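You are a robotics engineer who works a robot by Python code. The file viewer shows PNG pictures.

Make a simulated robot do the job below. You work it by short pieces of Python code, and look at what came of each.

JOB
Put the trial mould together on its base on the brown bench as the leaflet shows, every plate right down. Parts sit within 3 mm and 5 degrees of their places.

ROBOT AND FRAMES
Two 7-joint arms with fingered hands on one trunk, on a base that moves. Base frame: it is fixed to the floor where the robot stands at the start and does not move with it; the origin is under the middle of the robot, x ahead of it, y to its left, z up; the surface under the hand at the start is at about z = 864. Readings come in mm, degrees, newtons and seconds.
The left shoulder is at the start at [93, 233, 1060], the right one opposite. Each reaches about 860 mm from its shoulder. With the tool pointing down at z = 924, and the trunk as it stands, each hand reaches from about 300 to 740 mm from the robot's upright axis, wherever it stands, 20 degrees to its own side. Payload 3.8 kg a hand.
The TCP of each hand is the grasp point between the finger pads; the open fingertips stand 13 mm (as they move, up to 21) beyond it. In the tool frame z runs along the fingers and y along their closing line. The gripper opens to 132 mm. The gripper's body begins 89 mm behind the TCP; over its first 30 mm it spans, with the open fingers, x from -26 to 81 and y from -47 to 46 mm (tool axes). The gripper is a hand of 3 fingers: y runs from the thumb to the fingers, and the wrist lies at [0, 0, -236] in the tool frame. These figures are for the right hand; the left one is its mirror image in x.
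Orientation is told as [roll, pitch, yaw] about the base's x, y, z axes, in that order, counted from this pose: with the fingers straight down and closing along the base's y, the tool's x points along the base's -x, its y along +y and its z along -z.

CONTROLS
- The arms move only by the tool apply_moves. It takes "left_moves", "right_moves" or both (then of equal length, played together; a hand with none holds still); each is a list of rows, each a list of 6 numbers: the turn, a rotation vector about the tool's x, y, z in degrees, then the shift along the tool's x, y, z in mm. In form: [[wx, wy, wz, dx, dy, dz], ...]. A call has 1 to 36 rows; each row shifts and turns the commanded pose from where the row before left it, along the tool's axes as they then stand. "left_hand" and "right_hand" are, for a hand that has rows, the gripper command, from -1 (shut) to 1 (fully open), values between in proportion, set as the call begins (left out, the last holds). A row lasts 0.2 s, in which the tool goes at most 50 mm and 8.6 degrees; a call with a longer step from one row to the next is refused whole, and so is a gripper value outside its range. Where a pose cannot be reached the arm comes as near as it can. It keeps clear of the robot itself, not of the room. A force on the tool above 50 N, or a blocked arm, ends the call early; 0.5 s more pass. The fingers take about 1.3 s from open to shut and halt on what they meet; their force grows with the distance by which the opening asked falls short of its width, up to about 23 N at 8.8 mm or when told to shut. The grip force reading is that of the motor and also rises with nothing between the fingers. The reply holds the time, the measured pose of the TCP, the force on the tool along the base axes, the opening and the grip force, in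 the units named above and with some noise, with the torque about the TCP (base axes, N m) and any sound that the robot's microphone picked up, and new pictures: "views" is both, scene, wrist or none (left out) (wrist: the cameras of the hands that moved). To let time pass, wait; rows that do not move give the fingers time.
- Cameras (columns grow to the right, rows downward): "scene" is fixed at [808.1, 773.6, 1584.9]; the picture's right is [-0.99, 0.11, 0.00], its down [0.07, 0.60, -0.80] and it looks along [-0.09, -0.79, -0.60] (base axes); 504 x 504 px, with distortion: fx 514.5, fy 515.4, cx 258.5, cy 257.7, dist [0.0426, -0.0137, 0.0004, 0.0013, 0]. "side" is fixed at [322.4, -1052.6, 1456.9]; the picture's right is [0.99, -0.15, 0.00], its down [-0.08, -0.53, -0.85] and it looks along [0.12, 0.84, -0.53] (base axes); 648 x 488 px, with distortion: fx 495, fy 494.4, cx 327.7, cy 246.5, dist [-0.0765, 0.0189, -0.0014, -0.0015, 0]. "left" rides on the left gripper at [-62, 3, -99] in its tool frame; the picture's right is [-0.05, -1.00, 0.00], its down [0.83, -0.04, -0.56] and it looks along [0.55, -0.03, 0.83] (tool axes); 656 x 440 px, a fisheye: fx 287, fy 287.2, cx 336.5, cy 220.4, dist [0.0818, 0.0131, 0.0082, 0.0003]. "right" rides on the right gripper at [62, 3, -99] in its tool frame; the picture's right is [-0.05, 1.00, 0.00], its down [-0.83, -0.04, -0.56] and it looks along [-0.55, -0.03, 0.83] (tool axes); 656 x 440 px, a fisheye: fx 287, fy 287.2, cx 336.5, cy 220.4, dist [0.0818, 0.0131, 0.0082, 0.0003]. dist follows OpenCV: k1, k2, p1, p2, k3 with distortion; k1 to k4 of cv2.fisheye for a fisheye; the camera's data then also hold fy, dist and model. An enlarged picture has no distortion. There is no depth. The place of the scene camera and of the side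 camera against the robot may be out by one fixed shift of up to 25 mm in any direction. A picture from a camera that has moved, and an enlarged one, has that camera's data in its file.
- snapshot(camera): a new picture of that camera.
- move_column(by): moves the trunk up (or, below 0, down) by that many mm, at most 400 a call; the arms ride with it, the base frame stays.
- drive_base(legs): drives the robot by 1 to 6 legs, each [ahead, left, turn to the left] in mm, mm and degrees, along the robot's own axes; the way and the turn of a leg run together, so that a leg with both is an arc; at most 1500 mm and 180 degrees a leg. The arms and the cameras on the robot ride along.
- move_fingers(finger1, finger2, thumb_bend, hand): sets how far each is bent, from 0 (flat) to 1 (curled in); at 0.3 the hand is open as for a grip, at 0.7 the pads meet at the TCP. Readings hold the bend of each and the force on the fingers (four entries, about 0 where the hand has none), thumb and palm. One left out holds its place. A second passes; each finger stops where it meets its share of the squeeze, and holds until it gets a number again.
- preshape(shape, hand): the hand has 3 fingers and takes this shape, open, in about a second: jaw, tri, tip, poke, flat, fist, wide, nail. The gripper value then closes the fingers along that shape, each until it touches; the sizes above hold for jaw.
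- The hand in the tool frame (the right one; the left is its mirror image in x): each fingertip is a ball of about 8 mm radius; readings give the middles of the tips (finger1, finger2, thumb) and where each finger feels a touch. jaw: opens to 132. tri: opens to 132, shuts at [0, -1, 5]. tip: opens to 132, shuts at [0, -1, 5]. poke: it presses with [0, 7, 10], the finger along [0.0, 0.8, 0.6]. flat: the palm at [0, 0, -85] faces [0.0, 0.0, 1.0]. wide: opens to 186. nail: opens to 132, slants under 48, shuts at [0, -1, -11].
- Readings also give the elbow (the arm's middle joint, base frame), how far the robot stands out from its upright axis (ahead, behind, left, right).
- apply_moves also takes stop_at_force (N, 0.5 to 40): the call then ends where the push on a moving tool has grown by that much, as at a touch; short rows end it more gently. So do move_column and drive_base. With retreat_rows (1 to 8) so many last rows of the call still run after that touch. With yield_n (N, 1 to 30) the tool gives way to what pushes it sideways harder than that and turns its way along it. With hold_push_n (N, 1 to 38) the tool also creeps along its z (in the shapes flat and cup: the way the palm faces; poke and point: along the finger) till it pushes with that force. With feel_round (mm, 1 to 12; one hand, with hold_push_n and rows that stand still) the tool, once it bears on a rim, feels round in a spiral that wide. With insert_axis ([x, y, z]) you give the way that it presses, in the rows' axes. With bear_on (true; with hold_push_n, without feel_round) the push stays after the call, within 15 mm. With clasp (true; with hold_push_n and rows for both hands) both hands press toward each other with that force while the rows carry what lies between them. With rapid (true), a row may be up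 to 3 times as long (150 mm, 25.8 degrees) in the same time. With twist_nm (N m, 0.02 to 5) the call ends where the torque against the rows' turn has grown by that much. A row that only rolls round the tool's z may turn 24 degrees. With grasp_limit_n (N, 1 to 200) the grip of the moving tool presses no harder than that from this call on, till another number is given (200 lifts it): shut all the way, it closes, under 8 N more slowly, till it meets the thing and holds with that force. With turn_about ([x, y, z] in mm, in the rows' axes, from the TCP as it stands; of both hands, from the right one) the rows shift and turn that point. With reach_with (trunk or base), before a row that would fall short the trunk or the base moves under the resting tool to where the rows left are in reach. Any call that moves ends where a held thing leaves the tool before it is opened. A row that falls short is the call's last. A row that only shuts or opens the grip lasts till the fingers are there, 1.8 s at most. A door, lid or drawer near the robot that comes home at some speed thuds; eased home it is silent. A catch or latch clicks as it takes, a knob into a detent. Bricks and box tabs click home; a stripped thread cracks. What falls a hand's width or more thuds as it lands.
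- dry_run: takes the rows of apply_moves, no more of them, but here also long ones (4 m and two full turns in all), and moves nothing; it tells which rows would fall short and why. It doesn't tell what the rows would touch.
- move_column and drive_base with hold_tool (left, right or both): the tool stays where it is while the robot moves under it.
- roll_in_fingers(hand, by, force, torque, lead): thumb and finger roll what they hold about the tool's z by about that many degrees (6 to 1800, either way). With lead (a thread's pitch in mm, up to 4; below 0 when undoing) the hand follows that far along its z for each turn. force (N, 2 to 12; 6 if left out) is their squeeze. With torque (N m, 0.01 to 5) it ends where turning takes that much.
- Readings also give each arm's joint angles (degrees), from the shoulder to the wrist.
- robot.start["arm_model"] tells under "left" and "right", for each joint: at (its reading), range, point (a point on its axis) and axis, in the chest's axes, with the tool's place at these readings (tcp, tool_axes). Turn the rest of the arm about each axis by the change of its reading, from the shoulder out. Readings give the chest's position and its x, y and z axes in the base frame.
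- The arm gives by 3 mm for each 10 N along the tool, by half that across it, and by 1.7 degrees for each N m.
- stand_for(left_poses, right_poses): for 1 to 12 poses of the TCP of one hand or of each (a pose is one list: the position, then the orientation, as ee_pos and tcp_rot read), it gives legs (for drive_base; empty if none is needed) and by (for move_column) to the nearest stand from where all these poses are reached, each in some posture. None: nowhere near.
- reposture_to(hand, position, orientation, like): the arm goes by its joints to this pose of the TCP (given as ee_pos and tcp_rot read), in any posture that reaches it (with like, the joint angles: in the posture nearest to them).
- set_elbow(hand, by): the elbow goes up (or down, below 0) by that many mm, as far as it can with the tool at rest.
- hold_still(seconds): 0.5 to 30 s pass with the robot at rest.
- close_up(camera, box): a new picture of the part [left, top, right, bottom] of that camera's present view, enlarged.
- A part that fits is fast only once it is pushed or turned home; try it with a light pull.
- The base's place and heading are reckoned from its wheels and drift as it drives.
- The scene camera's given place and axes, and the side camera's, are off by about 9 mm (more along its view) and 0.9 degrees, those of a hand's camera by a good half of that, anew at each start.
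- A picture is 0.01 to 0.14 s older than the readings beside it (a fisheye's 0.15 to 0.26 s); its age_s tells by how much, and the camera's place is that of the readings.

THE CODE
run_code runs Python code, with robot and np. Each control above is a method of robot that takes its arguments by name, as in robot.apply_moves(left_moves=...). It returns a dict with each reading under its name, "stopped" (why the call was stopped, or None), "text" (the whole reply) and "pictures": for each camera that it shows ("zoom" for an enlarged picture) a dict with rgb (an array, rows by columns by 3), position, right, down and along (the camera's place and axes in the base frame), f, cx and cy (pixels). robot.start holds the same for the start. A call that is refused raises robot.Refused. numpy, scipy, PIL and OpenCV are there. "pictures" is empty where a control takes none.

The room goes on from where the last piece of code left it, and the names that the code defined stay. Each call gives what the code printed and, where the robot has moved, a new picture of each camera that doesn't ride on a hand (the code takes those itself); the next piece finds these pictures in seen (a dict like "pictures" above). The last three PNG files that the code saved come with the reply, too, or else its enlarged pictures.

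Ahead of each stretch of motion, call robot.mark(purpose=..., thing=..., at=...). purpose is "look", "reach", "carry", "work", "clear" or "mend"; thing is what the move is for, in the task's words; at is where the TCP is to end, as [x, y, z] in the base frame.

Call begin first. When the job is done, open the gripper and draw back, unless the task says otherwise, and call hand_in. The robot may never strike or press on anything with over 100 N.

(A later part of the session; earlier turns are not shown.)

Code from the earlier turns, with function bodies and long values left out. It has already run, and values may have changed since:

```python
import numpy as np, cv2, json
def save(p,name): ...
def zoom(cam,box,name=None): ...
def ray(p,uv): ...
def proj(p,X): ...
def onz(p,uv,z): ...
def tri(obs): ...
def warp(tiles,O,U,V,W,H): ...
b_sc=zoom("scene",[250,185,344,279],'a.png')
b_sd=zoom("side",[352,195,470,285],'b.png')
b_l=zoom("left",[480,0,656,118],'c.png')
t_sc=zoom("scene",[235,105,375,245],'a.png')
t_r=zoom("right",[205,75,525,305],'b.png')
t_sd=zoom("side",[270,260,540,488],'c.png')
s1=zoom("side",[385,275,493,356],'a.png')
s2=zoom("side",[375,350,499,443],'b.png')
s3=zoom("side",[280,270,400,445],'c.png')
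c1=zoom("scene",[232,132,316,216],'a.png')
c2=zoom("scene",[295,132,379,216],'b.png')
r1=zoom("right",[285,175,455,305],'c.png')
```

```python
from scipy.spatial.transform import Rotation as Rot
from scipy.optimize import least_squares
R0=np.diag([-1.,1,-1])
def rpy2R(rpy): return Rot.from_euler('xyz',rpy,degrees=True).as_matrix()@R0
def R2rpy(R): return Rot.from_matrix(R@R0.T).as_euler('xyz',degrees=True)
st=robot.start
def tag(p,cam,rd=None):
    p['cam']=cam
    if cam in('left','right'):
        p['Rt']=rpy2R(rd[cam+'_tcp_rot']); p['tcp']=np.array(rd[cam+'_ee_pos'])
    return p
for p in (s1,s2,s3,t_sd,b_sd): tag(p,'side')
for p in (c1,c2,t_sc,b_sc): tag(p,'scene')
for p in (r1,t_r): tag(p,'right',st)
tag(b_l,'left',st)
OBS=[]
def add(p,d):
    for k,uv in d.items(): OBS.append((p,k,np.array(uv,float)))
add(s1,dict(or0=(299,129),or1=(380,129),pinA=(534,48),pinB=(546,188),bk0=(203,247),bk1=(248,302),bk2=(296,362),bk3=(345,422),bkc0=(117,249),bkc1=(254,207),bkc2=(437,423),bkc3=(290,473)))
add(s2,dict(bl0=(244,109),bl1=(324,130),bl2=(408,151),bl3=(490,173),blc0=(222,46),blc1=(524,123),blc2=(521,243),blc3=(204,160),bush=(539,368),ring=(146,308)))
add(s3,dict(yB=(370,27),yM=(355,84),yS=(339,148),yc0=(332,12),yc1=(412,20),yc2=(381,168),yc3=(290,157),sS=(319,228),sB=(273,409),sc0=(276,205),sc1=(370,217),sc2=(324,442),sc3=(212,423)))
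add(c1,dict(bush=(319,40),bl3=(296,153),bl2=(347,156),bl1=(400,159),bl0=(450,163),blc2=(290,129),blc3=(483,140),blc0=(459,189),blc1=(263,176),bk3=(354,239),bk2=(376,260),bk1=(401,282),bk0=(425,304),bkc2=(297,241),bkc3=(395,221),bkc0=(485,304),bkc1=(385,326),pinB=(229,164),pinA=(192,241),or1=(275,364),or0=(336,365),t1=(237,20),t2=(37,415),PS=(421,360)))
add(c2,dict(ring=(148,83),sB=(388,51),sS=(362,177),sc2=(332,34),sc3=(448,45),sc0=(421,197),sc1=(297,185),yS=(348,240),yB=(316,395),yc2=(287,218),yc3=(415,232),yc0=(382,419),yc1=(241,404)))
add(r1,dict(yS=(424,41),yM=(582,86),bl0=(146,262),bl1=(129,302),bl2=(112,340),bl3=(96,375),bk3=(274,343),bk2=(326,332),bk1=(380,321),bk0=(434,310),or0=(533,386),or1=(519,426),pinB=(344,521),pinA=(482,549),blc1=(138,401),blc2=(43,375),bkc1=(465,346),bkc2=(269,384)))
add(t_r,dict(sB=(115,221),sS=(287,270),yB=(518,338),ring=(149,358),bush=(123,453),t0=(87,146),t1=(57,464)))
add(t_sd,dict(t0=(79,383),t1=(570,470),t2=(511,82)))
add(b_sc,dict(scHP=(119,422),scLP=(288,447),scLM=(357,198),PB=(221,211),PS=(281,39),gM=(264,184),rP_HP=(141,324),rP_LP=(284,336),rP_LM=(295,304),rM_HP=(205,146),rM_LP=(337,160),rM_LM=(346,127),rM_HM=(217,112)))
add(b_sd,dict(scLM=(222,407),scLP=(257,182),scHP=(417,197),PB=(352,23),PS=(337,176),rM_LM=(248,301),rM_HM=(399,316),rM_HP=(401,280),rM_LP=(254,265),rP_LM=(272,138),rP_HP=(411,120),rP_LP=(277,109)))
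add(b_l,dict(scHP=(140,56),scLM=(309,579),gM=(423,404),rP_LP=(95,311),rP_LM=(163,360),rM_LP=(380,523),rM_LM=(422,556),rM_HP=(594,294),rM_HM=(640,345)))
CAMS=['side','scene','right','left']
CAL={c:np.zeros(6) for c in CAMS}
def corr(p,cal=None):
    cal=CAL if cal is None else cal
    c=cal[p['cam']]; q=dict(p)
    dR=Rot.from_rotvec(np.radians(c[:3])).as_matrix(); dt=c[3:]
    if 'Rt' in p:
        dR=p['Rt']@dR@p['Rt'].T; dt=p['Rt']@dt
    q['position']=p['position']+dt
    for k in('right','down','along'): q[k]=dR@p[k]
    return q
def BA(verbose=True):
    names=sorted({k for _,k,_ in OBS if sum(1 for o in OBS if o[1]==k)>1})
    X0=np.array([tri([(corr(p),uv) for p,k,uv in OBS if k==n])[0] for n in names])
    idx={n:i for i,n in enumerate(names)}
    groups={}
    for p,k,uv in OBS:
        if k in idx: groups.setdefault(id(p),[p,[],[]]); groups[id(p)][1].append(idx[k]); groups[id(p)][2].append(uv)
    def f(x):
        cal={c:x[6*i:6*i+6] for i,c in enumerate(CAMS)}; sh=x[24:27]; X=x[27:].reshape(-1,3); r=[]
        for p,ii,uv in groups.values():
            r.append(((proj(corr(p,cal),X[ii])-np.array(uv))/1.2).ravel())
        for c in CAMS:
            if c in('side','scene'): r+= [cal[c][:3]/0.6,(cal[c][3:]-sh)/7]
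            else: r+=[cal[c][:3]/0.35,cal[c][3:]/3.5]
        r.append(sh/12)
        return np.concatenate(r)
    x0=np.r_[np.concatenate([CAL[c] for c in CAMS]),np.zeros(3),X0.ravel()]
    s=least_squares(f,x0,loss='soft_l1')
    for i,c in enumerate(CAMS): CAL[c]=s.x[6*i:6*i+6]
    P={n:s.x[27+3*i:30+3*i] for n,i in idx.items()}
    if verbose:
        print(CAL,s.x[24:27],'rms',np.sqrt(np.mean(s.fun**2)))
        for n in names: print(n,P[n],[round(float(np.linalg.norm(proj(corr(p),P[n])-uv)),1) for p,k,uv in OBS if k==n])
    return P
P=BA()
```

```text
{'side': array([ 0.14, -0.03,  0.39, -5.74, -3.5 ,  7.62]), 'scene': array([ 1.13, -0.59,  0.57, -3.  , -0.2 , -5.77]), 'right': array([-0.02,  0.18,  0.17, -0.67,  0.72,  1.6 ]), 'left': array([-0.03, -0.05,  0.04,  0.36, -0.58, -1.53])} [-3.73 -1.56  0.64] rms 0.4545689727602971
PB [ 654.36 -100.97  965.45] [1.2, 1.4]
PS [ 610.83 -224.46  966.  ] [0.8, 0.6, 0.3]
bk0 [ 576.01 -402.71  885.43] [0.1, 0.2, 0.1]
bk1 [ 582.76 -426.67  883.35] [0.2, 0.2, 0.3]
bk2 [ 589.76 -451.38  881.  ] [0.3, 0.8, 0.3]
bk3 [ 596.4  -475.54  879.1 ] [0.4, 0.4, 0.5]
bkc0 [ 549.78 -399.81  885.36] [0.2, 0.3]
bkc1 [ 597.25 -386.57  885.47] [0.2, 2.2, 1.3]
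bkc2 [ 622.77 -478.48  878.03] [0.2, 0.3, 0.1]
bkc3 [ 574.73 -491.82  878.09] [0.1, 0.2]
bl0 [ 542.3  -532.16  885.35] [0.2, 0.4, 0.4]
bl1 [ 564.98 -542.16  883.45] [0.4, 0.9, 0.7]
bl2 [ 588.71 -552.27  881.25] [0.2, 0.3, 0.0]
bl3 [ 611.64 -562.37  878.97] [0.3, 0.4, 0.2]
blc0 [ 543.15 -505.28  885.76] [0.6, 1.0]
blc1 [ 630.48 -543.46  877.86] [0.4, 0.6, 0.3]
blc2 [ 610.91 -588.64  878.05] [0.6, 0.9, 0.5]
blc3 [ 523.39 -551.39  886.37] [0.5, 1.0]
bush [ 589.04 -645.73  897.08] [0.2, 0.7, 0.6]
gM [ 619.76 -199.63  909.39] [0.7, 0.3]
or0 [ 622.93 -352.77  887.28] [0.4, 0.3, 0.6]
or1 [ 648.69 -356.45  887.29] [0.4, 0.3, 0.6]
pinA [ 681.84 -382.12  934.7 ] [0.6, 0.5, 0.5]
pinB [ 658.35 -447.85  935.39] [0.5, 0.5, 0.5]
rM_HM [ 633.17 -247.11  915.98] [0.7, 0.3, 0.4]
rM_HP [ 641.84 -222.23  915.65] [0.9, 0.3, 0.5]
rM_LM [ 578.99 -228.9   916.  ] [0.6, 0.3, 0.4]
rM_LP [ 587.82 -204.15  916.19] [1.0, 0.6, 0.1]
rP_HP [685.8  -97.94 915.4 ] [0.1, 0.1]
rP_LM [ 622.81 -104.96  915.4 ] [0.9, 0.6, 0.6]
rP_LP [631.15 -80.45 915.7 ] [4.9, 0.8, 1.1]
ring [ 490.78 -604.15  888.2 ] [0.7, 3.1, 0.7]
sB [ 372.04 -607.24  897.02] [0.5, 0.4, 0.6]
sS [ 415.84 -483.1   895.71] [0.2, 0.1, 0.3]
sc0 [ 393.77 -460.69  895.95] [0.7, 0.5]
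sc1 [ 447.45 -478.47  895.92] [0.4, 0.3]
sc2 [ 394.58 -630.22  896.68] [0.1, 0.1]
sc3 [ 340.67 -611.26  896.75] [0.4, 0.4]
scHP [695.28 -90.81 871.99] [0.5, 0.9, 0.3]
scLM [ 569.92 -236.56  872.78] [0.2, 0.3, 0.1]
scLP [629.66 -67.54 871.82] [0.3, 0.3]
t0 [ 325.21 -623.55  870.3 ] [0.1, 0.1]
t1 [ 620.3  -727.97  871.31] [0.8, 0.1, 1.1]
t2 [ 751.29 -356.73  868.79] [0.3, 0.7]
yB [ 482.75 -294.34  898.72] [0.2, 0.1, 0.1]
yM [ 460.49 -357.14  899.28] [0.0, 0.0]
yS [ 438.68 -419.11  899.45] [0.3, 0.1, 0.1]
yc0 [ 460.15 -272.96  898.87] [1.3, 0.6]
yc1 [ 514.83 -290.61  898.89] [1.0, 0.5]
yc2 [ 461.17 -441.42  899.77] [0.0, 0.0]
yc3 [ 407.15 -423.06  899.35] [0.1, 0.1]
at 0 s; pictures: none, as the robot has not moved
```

```python
AM=st['arm_model']
def fk(hand,q,full=False):
    m=AM[hand]; R=np.eye(3); t=np.zeros(3); pts=[]
    for i in range(7):
        a=np.array(m['axis'][i]); a/=np.linalg.norm(a); p=np.array(m['point'][i])
        pts.append(R@p+t)
        Ri=Rot.from_rotvec(a*np.radians(q[i]-m['at'][i])).as_matrix()
        t=t+R@(p-Ri@p); R=R@Ri
    T=np.array(m['tool_axes']).T
    return (R@np.array(m['tcp'])+t,R@T,pts) if full else (R@np.array(m['tcp'])+t,R@T)
Cp=np.array(st['chest position']); Ca=np.array(st['chest axes']).T
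p_,R_=fk('right',st['right_joint angles']); print(Cp+Ca@p_,R2rpy(Ca@R_))
poses=[[586,-439,890,0,0,105.6],[632.6,-162.7,890,0,0,70.6],[682,-382,925,0,0,70.6],[577,-547,890,0,0,-23.5],[394,-545,900,0,0,-109.4],[460,-357,900,0,0,70.6],[589,-646,900,0,0,30],[491,-604,895,0,0,0],[632.6,-162.7,1020,0,0,70.6],[636,-355,895,0,0,-8]]
r=robot.stand_for(right_poses=poses); print(r['text'])
def ik(hand,pos,R,Cp,Ca,q0,w=0.02):
    m=AM[hand]; rg=np.array(m['range']); mid=rg.mean(1); half=(rg[:,1]-rg[:,0])/2
    pc=Ca.T@(np.array(pos)-Cp); Rc=Ca.T@R
    def f(q):
        p,Rr=fk(hand,q)
        return np.r_[p-pc,np.degrees(Rot.from_matrix(Rr@Rc.T).as_rotvec())*3,((q-mid)/half)**3*1.0]
    s=least_squares(f,np.clip(q0,rg[:,0]+1,rg[:,1]-1),bounds=(rg[:,0],rg[:,1]))
    return s.x,np.linalg.norm(s.fun[:6]),np.min(np.minimum(s.x-rg[:,0],rg[:,1]-s.x))
def chest_at(x,y,h,dz=0):
    Rz=Rot.from_euler('z',h,degrees=True).as_matrix()
    return Rz@(Cp-np.array([-2.8,1.2,0]))+np.array([x,y,dz]),Rz@Ca
U=np.array([0.9431,-0.3325,0]);V=np.array([0.3325,0.9431,0])
for (u,v,h,dz) in [(170,-30,-19.4,0),(170,-30,-19.4,100),(140,-80,-19.4,0)]:
    xy=u*U+v*V; cp,ca=chest_at(xy[0],xy[1],h,dz); print(u,v,h,dz,xy)
    for ps in poses:
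        q,e,mg=ik('right',ps[:3],rpy2R(ps[3:]),cp,ca,np.array([90,80,20,80,20,100,0.]))
        print('  ',ps,np.round(q),round(e,1),round(mg))
```

```text
[ 345.5  -501.56 1172.33] [-0.06  0.03 -0.01]
legs: [[225.0, -75.0, 0.0]]
by: -100.0
170 -30 -19.4 0 [150.35 -84.82   0.  ]
   [586, -439, 890, 0, 0, 105.6] [125.  70. -86. 101. -76.  86.  23.] 0.0 29
   [632.6, -162.7, 890, 0, 0, 70.6] [134.  29. -86.  83. -72.  84.  81.] 0.0 31
   [682, -382, 925, 0, 0, 70.6] [132.  50. -90.  74. -71.  89.  52.] 0.0 26
   [577, -547, 890, 0, 0, -23.5] [140.  -7. 112.  93.  79.  89.  38.] 0.0 16
   [394, -545, 900, 0, 0, -109.4] [   2.  110.   37.  123.  -71.   87. -136.] 0.0 21
   [460, -357, 900, 0, 0, 70.6] [126.  75. -78. 132. -73.  86.  84.] 0.0 12
   [589, -646, 900, 0, 0, 30] [122.  79. -88.  74. -76.  89.  62.] 0.0 26
   [491, -604, 895, 0, 0, 0] [138.  -0. 108. 104.  78.  89.  -3.] 0.0 23
   [632.6, -162.7, 1020, 0, 0, 70.6] [146.  29. -83.  72. -62.  95.  75.] 0.0 20
   [636, -355, 895, 0, 0, -8] [ 170.   42. -146.  121.  -93.   28. -172.] 88.7 0
170 -30 -19.4 100 [150.35 -84.82   0.  ]
   [586, -439, 890, 0, 0, 105.6] [114.  67. -87. 102. -85.  77.  25.] 0.0 38
   [632.6, -162.7, 890, 0, 0, 70.6] [125.  26. -90.  84. -82.  77.  83.] 0.0 38
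   [682, -382, 925, 0, 0, 70.6] [122.  49. -90.  78. -78.  81.  54.] 0.0 34
   [577, -547, 890, 0, 0, -23.5] [131. -10. 117.  95.  88.  81.  37.] 0.0 13
   [394, -545, 900, 0, 0, -109.4] [  49.  104.  -25.  130.  -85.   77. -132.] 0.0 14
   [460, -357, 900, 0, 0, 70.6] [114.  71. -85. 134. -90.  78.  88.] 0.0 10
   [589, -646, 900, 0, 0, 30] [108.  77. -85.  76. -80.  79.  63.] 0.0 36
   [491, -604, 895, 0, 0, 0] [129.  -3. 115. 106.  89.  82.  -5.] 0.0 20
   [632.6, -162.7, 1020, 0, 0, 70.6] [137.  29. -85.  81. -70.  86.  80.] 0.0 29
   [636, -355, 895, 0, 0, -8] [ 158.   36. -147.  115.  -97.   23. -172.] 66.2 0
140 -80 -19.4 0 [ 105.43 -122.      0.  ]
   [586, -439, 890, 0, 0, 105.6] [128.  60. -88.  91. -75.  85.  23.] 0.0 30
   [632.6, -162.7, 890, 0, 0, 70.6] [135.  17. -87.  63. -71.  86.  73.] 0.0 29
   [682, -382, 925, 0, 0, 70.6] [133.  38. -91.  57. -69.  90.  47.] 0.0 25
   [577, -547, 890, 0, 0, -23.5] [140. -10. 114.  86.  80.  90.  48.] 0.0 13
   [394, -545, 900, 0, 0, -109.4] [ -12.  124.   47.  119.  -66.   77. -132.] 0.0 23
   [460, -357, 900, 0, 0, 70.6] [129.  65. -82. 123. -73.  85.  85.] 0.0 21
   [589, -646, 900, 0, 0, 30] [124.  70. -90.  68. -74.  89.  64.] 0.0 26
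   [491, -604, 895, 0, 0, 0] [140.  -6. 111. 100.  78.  89.   7.] 0.0 17
   [632.6, -162.7, 1020, 0, 0, 70.6] [148.  16. -86.  49. -62.  98.  65.] 0.0 17
   [636, -355, 895, 0, 0, -8] [ 163.   40. -136.  112.  -90.   35. -172.] 94.7 0
at 0 s; pictures: scene, side
```

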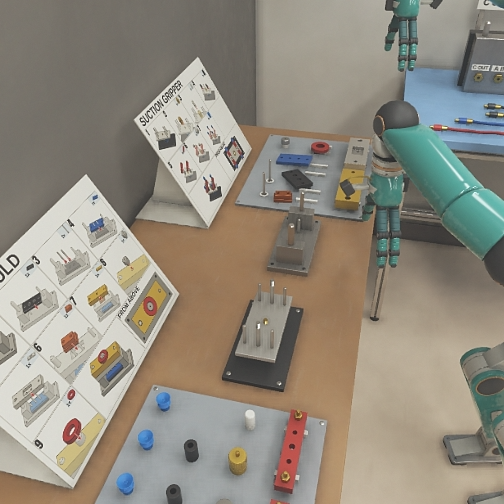

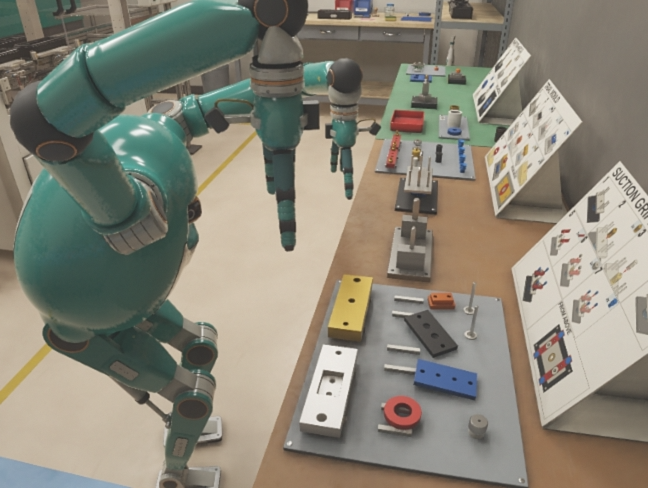

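```python
from scipy.interpolate import PchipInterpolator
LAST=dict(st)
def upd(r):
    for k,v in r.items():
        if k not in('pictures',): LAST[k]=v
    return r
def pose(h='right'): return np.array(LAST[h+'_ee_pos'],float),np.array(LAST[h+'_tcp_rot'],float)
def rows_from(Ps,Rs):
    out=[]
    for i in range(1,len(Ps)):
        w=np.degrees(Rot.from_matrix(Rs[i-1].T@Rs[i]).as_rotvec()); d=Rs[i-1].T@(Ps[i]-Ps[i-1])
        out.append([float(x) for x in np.r_[w,d]])
    return out
def path(way,h='right',n=None,vmax=42,wmax=7.8,start=None):
    """way: list of [x,y,z,roll,pitch,yaw] (yaw unwrapped); smooth eased path"""
    p0,r0=pose(h) if start is None else (np.array(start[:3],float),np.array(start[3:],float))
    W=np.array([np.r_[p0,r0]]+[list(w) for w in way],float)
    if abs(W[1,5]-W[0,5])>200: W[0,5]+=360*np.sign(W[1,5]-W[0,5])
    seg=np.maximum(np.linalg.norm(np.diff(W[:,:3],axis=0),axis=1)/vmax,np.linalg.norm(np.diff(W[:,3:],axis=0),axis=1)/wmax)+1e-3
    s=np.r_[0,np.cumsum(seg)]; sp=PchipInterpolator(s,W)
    ss=np.linspace(0,s[-1],600); Q=sp(ss)
    c=np.r_[0,np.cumsum(np.maximum(np.linalg.norm(np.diff(Q[:,:3],axis=0),axis=1)/vmax,np.linalg.norm(np.diff(Q[:,3:],axis=0),axis=1)/wmax)+1e-9)]
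    if n is None: n=int(np.ceil(c[-1]))+3
    v=np.minimum(1,np.minimum(np.arange(n)+0.7,n-np.arange(n)-0.5)/2.6); t=np.r_[0,np.cumsum(v)]/v.sum()*c[-1]
    Q=sp(np.interp(t,c,ss))
    return rows_from(Q[:,:3],[rpy2R(q[3:]) for q in Q])
def show(r,h='right'):
    print('t',r.get('time'),'stop',r['stopped'],'pos',r[h+'_ee_pos'],'rot',r[h+'_tcp_rot'],'F',r[h+'_contact_force'],'T',r[h+'_wrist_torque'],'w',r[h+'_gripper_width'],'gf',r[h+'_grip_force'])
    print('  tips',r[h+'_fingertips'],'ff',r[h+'_finger forces'],'q',r[h+'_joint angles'])
    ex=[l for l in r['text'].split('\n') if not l.startswith(('left_','right_','time','trunk','robot x','stands','chest'))]
    ex+=[l for l in r['text'].split('\n') if 'touch' in l and l.startswith(h)]
    if ex: print('  ',ex)
q,e,mg=ik('left',[320,240,970],rpy2R([0,0,141]),Cp,Ca,np.array(st['left_joint angles'])); print(q,e,mg)
q,e,mg=ik('left',[350,270,970],rpy2R([0,0,130]),Cp,Ca,np.array(st['left_joint angles'])); print(q,e,mg)
Lr=path([[450,90,1020,0,0,50],[340,260,980,0,0,135]],'left',n=22)
Rr=path([[520,-190,1040,0,0,125]],'right',n=22)
print(np.abs(np.array(Lr)).max(0),np.abs(np.array(Rr)).max(0))
r=robot.dry_run(left_moves=Lr,right_moves=Rr); print(r['text'])
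```

```text
[121.56  97.3  -58.43 139.55 -57.16  96.86 125.43] 0.009827040578676303 4.4491075396097415
[117.96 100.44 -59.21 133.69 -60.78  98.1  104.81] 0.006488158624837168 10.314503353680607
[ 0.    0.    6.87 16.23 16.33  6.72] [ 0.01  0.01  6.36 18.09 14.77  6.74]
right hand would fall short: row 20, 21 (row 20: joint 2 at its end (1 is at the shoulder); short by 19.0 mm and 6.0 degrees; another posture of the arm reaches the last pose; with reach_with the robot looks for a place from which the rows are in reach)
left fingertips at the last pose, as now bent (base frame): [[279.0, 216.0, 975.0], [296.0, 199.0, 975.0], [392.0, 313.0, 976.0]]
right fingertips at the last pose, as now bent (base frame): [[466.0, -244.0, 1035.0], [453.0, -224.0, 1035.0], [582.0, -148.0, 1036.0]]
at 0 s; pictures: scene, side
```

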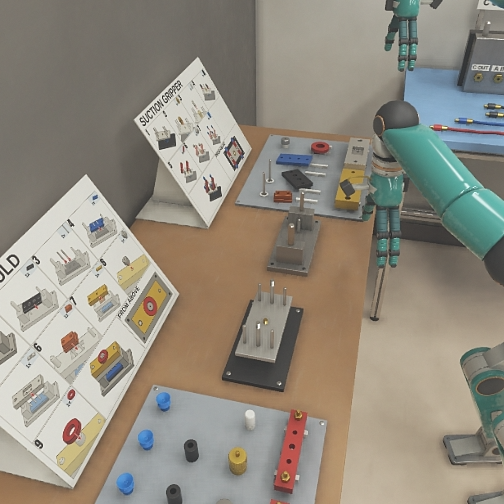

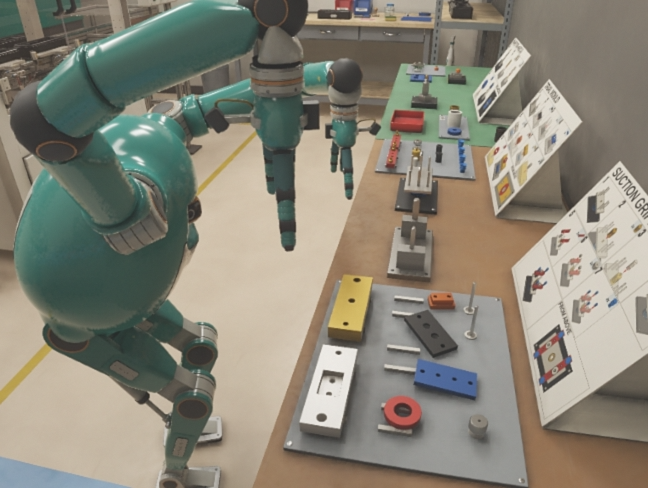

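```python
poses=[[586,-439,890,0,0,105.6],[632.6,-162.7,890,0,0,70.6],[682,-382,925,0,0,70.6],[577,-547,890,0,0,156.5],[394,-545,900,0,0,250.6],[394,-545,1000,0,0,250.6],[460,-357,900,0,0,70.6],[589,-646,900,0,0,70],[491,-604,895,0,0,70],[632.6,-162.7,1020,0,0,70.6],[636,-355,895,0,0,172]]
for (u,v,h,dz) in [(150,-90,-19.4,0),(160,-130,-19.4,0),(160,-130,-19.4,60)]:
    xy=u*U+v*V; cp,ca=chest_at(xy[0],xy[1],h,dz); print(u,v,h,dz,xy)
    for ps in poses:
        q,e,mg=ik('right',ps[:3],rpy2R(ps[3:]),cp,ca,np.array([125,60,-86,90,-74,86,130-ps[5]]))
        print('  ',ps,np.round(q),round(e,1),round(mg))
```

```text
150 -90 -19.4 0 [ 111.54 -134.75    0.  ]
   [586, -439, 890, 0, 0, 105.6] [128.  59. -88.  93. -75.  85.  25.] 0.0 30
   [632.6, -162.7, 890, 0, 0, 70.6] [136.  16. -87.  63. -71.  86.  74.] 0.0 29
   [682, -382, 925, 0, 0, 70.6] [134.  38. -91.  60. -69.  90.  50.] 0.0 25
   [577, -547, 890, 0, 0, 156.5] [125.  70. -88.  89. -75.  87. -41.] 0.0 28
   [394, -545, 900, 0, 0, 250.6] [ 109.   99.  -66.  129.  -74.   89. -123.] 0.0 15
   [394, -545, 1000, 0, 0, 250.6] [ 126.   97.  -67.  121.  -63.  103. -124.] 0.0 12
   [460, -357, 900, 0, 0, 70.6] [130.  63. -81. 124. -73.  84.  88.] 0.0 20
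   [589, -646, 900, 0, 0, 70] [124.  71. -90.  72. -75.  89.  27.] 0.0 26
   [491, -604, 895, 0, 0, 70] [119.  87. -82. 103. -76.  88.  43.] 0.0 27
   [632.6, -162.7, 1020, 0, 0, 70.6] [148.  15. -85.  49. -62.  98.  67.] 0.0 17
   [636, -355, 895, 0, 0, 172] [131.  43. -89.  79. -73.  86. -39.] 0.0 29
160 -130 -19.4 0 [ 107.67 -175.8     0.  ]
   [586, -439, 890, 0, 0, 105.6] [129.  54. -88.  93. -74.  85.  30.] 0.0 30
   [632.6, -162.7, 890, 0, 0, 70.6] [137.   8. -86.  53. -70.  87.  73.] 0.0 28
   [682, -382, 925, 0, 0, 70.6] [135.  33. -91.  57. -69.  90.  52.] 0.0 25
   [577, -547, 890, 0, 0, 156.5] [126.  66. -88.  91. -75.  86. -35.] 0.0 29
   [394, -545, 900, 0, 0, 250.6] [ 115.   93.  -71.  132.  -73.   89. -114.] 0.0 12
   [394, -545, 1000, 0, 0, 250.6] [ 129.   92.  -69.  124.  -61.  101. -116.] 0.0 14
   [460, -357, 900, 0, 0, 70.6] [131.  56. -82. 122. -73.  83.  93.] 0.0 22
   [589, -646, 900, 0, 0, 70] [125.  70. -89.  77. -75.  88.  34.] 0.0 27
   [491, -604, 895, 0, 0, 70] [121.  84. -83. 107. -76.  88.  50.] 0.0 27
   [632.6, -162.7, 1020, 0, 0, 70.6] [150.   5. -85.  36. -62. 100.  64.] 0.0 15
   [636, -355, 895, 0, 0, 172] [132.  37. -89.  76. -72.  85. -36.] 0.0 30
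160 -130 -19.4 60 [ 107.67 -175.8     0.  ]
   [586, -439, 890, 0, 0, 105.6] [123.  53. -88.  94. -80.  80.  32.] 0.0 35
   [632.6, -162.7, 890, 0, 0, 70.6] [131.   7. -88.  55. -75.  83.  74.] 0.0 30
   [682, -382, 925, 0, 0, 70.6] [129.  32. -90.  61. -73.  85.  55.] 0.0 30
   [577, -547, 890, 0, 0, 156.5] [119.  65. -88.  93. -80.  81. -33.] 0.0 34
   [394, -545, 900, 0, 0, 250.6] [ 106.   92.  -73.  134.  -82.   82. -113.] 0.0 10
   [394, -545, 1000, 0, 0, 250.6] [ 121.   93.  -69.  129.  -68.   94. -115.] 0.0 15
   [460, -357, 900, 0, 0, 70.6] [125.  54. -85. 123. -82.  79.  96.] 0.0 21
   [589, -646, 900, 0, 0, 70] [118.  69. -88.  79. -78.  83.  36.] 0.0 32
   [491, -604, 895, 0, 0, 70] [113.  83. -83. 109. -82.  81.  51.] 0.0 34
   [632.6, -162.7, 1020, 0, 0, 70.6] [144.   8. -85.  47. -66.  93.  69.] 0.0 22
   [636, -355, 895, 0, 0, 172] [126.  36. -89.  78. -77.  81. -35.] 0.0 34
at 0 s; pictures: none, as the robot has not moved
```

```python
Lr=path([[440,110,1000,0,0,55],[340,295,980,0,0,135]],'left',n=21)
r=robot.dry_run(left_moves=Lr); print(r['text'])
if 'short' not in r['text']:
    robot.mark(purpose="clear",thing="left hand out of the way of the mould base",at=[340,295,980])
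    r=upd(robot.apply_moves(left_moves=Lr)); show(r,'left')
    robot.mark(purpose="reach",thing="stand at the brown bench, facing the mould parts",at=[261,-718,1172])
    r=upd(robot.drive_base(legs=[[126,-113,-19.5]])); print(r['text'])
```

```text
every row is in reach
left fingertips at the last pose, as now bent (base frame): [[278.0, 251.0, 975.0], [295.0, 234.0, 975.0], [392.0, 348.0, 976.0]]
t 4.6 stop None pos [339.4, 292.9, 981.1] rot [0.0, 0.3, 135.2] F [0.7, 0.0, 0.1] T [-0.01, -0.01, 0.0] w 132.0 gf 0.0
  tips [[-12.1, 73.6, 4.6], [11.9, 73.9, 4.6], [0.5, -74.9, 4.3]] ff [0.0, 0.0, 0.0, 0.0, 0.1, 0.1] q [131.3, 106.9, -72.9, 134.2, -59.4, 98.1, 104.3]
   ["left joints allow a turn about the tool's z of: [270.0, -60.0]"]
time: 6.8
left_ee_pos: [519.9, 44.2, 980.2]
left_tcp_rot: [0.0, -0.1, 116.4]
left_contact_force: [-0.2, 0.1, -0.3]
left_wrist_torque: [-0.01, -0.02, 0.01]
left_gripper_width: 132.0
left_grip_force: 0.1
left_shape: jaw
left_bend: [0.3, 0.3, 0.3]
left_finger forces: [0.0, 0.0, 0.0, 0.1, 0.0, 0.0]
left_fingertips: [[-12.1, 73.6, 4.6], [11.9, 73.9, 4.6], [0.5, -74.9, 4.3]]
left_joint angles: [131.3, 106.4, -72.9, 134.0, -59.4, 98.5, 104.5]
left_elbow: [434.5, 321.9, 1159.9]
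right_ee_pos: [271.2, -712.8, 1171.4]
right_tcp_rot: [0.0, 0.0, -18.7]
right_contact_force: [0.8, -0.3, 0.0]
right_wrist_torque: [-0.04, 0.02, 0.02]
right_gripper_width: 131.9
right_grip_force: 0.0
right_shape: jaw
right_bend: [0.3, 0.3, 0.3]
right_finger forces: [0.0, 0.0, 0.0, 0.0, 0.0, 0.0]
right_fingertips: [[12.0, 74.3, 4.8], [-12.0, 74.4, 6.0], [0.0, -75.1, 4.2]]
right_joint angles: [49.4, 143.9, -13.9, 76.4, -42.6, 110.0, 83.3]
right_elbow: [31.3, -576.9, 1284.3]
trunk travel left (down, up): [-351.0, 131.0]
robot x, y, heading: [104.4, -123.5, -18.9]
stands out: [406.0, 280.0, 603.0, 586.0]
chest position: [148.1, -142.4, 1049.0]
chest axes: [[0.8289, -0.2788, -0.4849], [0.3187, 0.9479, -0.0002], [0.4597, -0.1543, 0.8746]]
at 7 s; pictures: scene, side
```

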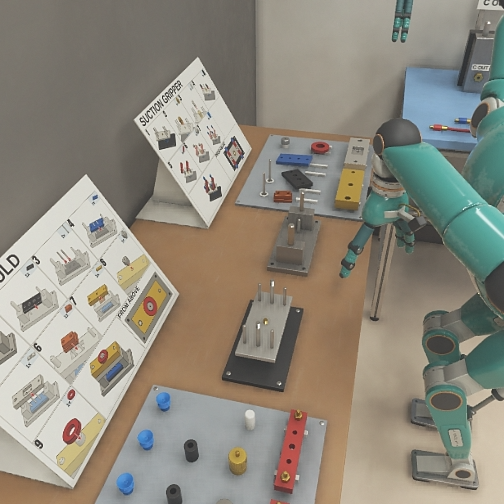

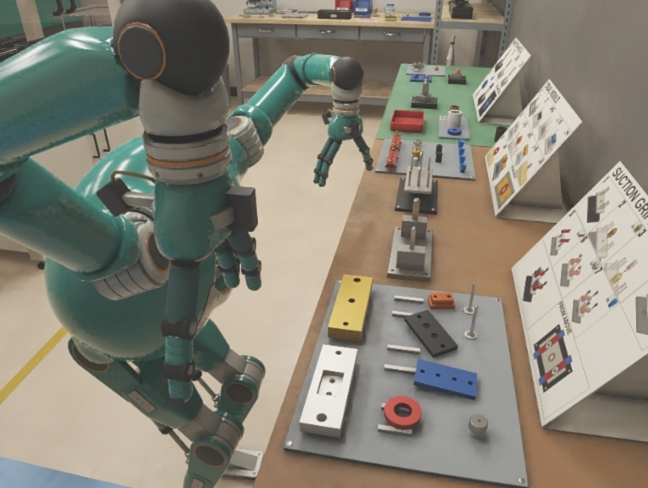

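```python
def hz(h,box,name=None):
    p=tag(zoom(h,box,name),h,LAST); return p
def snap(h,name=None):
    p=robot.snapshot(camera=h)['pictures'][h]
    if name: save(p,name)
    return tag(p,h,LAST) if h in('left','right') else tag(p,h)
L1=snap('left','a.png'); R1=snap('right','b.png')
def chest(): return np.array(LAST['chest position']),np.array(LAST['chest axes']).T
cp,ca=chest()
qg,e,mg=ik('right',[586,-439,1000],rpy2R([0,0,105.6]),cp,ca,np.array([125,60,-86,90,-74,86,25.])); print(qg,e,mg)
q0=np.array(LAST['right_joint angles'])
for t in np.linspace(0,1,11):
    p_,R_,pts=fk('right',q0+(qg-q0)*t,True); print(round(t,1),cp+ca@p_,R2rpy(ca@R_),cp+ca@pts[3])
```

```text
[139.29  59.69 -88.48  83.12 -66.32  95.52  18.99] 0.0038851784818557753 19.479742523810557
0.0 [ 271.51 -712.63 1171.56] [  0.02  -0.06 -18.65] [  33.93 -578.08 1285.42]
0.1 [ 270.16 -737.55 1130.1 ] [  6.88  -2.73 -12.4 ] [  21.5  -613.62 1248.3 ]
0.2 [ 286.78 -748.48 1084.98] [12.54 -5.86 -4.5 ] [  24.81 -644.8  1209.45]
0.3 [ 319.08 -744.33 1042.65] [16.55 -9.44  5.04] [  43.35 -669.92 1173.28]
0.4 [ 362.53 -725.16 1008.02] [ 18.48 -13.2   16.28] [  75.14 -687.33 1143.75]
0.5 [ 411.41 -692.32  983.95] [ 18.05 -16.52  29.25] [ 116.98 -695.67 1123.98]
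0.6 [ 460.03 -648.42  971.11] [ 15.29 -18.55  43.89] [ 164.81 -693.95 1115.97]
0.7 [ 503.73 -597.05  968.41] [ 10.82 -18.34  59.71] [ 214.07 -681.64 1120.39]
0.8 [ 539.63 -542.35  973.74] [  5.85 -15.19  75.83] [ 260.24 -658.78 1136.61]
0.9 [ 566.78 -488.47  984.81] [ 1.84 -8.94 91.28] [ 299.22 -625.96 1162.75]
1.0 [ 585.96 -438.99 1000.01] [ -0.   -0.  105.6] [ 327.71 -584.28 1195.95]
at 7 s; pictures: a.png, b.png
```

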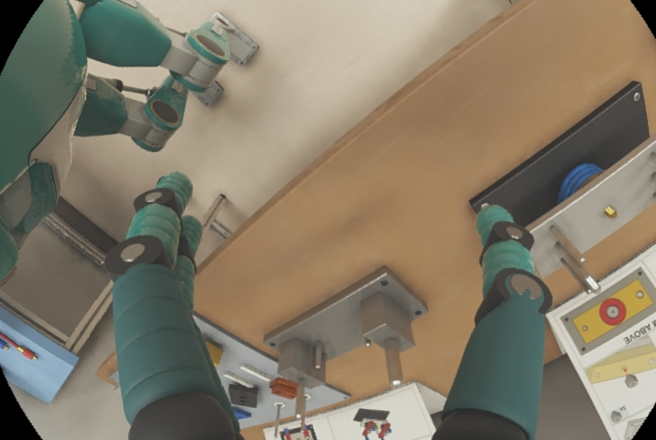

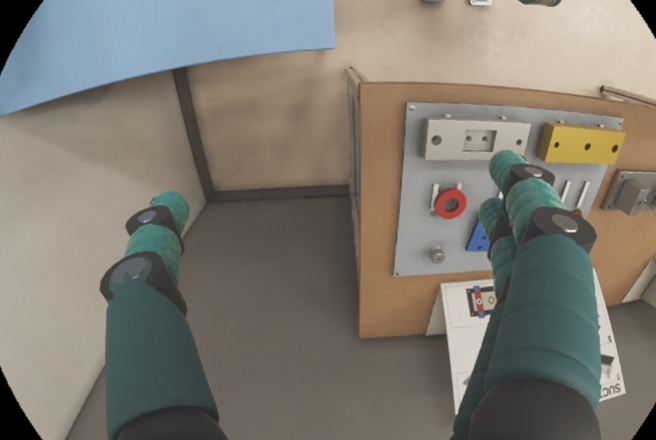

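```python
L1z=hz('left',[255,255,440,440])
R1z=hz('right',[385,90,645,290])
qg,e,mg=ik('right',[586,-439,1010],rpy2R([0,0,105.6]),cp,ca,qg)
robot.mark(purpose="reach",thing="black plate",at=[586,-439,1010])
r=upd(robot.reposture_to(hand="right",position=[586,-439,1010],orientation=[0,0,105.6],like=[float(x) for x in qg])); show(r)
import time; time.sleep(0.4)
R2=snap('right','a.png')
save(L1z,'b.png'); save(R1z,'c.png')
```

```text
t 11.1 stop None pos [585.7, -438.7, 1009.4] rot [0.2, 0.1, 105.5] F [0.5, -0.1, -0.8] T [-0.01, 0.0, 0.02] w 131.9 gf 0.1
  tips [[12.0, 74.3, 4.8], [-12.0, 74.4, 6.0], [0.0, -75.1, 4.2]] ff [0.1, 0.1, 0.1, 0.1, 0.0, 0.0] q [138.3, 59.1, -85.9, 81.6, -67.1, 97.9, 19.0]
at 11 s; pictures: scene, side, a.png, b.png, c.png
```

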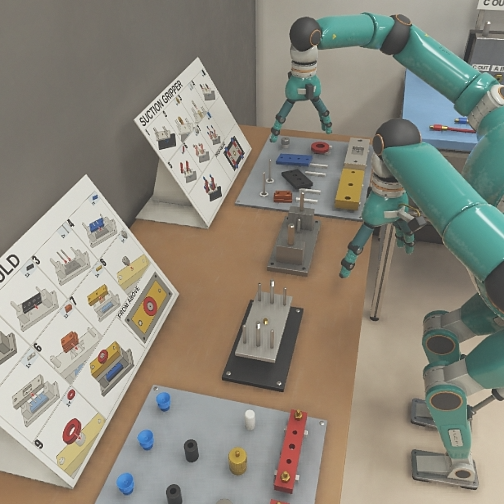

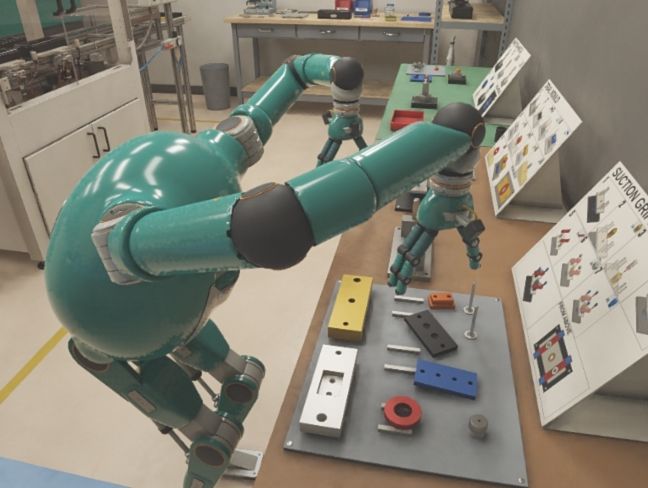

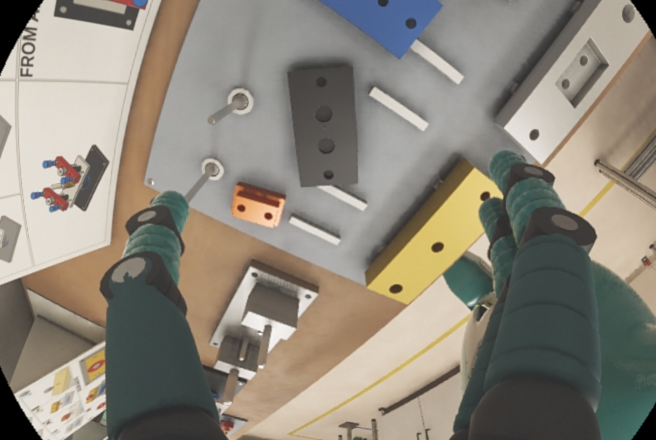

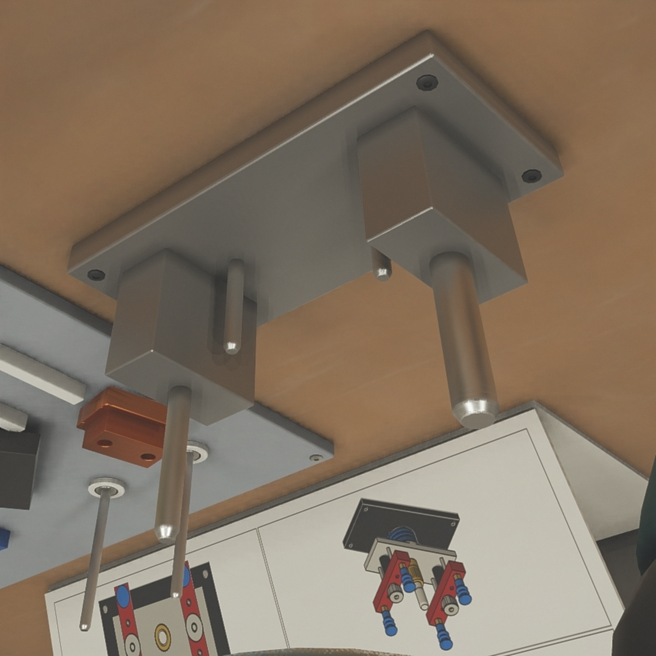

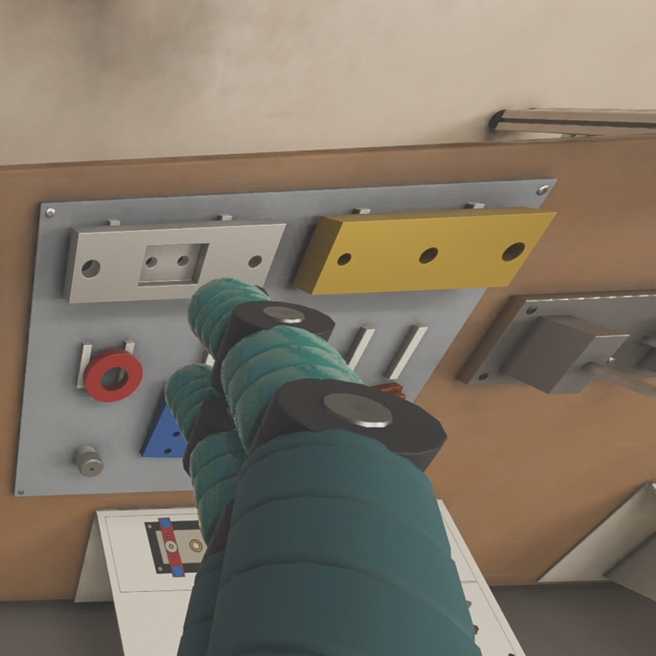

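```python
R2a=hz('right',[195,50,385,240],'a.png')
R2b=hz('right',[195,250,335,410],'b.png')
R2c=hz('right',[300,0,656,310],'c.png')
for p in (R2,R2a,R2b,R2c): print(p['position'],p['along'].round(4).tolist(),p['right'].round(4).tolist(),p['age_s'])
```

```text
[ 598.8 -500.7 1109.2] [-0.1253, 0.5415, -0.8312] [-0.9758, -0.2185, 0.0048] 0.191
[ 598.8 -500.7 1109.2] [-0.1253, 0.5415, -0.8312] [-0.9758, -0.2185, 0.0048] 0.191
[ 598.8 -500.7 1109.2] [-0.1253, 0.5415, -0.8312] [-0.9758, -0.2185, 0.0048] 0.191
[ 598.8 -500.7 1109.2] [-0.1253, 0.5415, -0.8312] [-0.9758, -0.2185, 0.0048] 0.191
at 11 s; pictures: a.png, b.png, c.png
```

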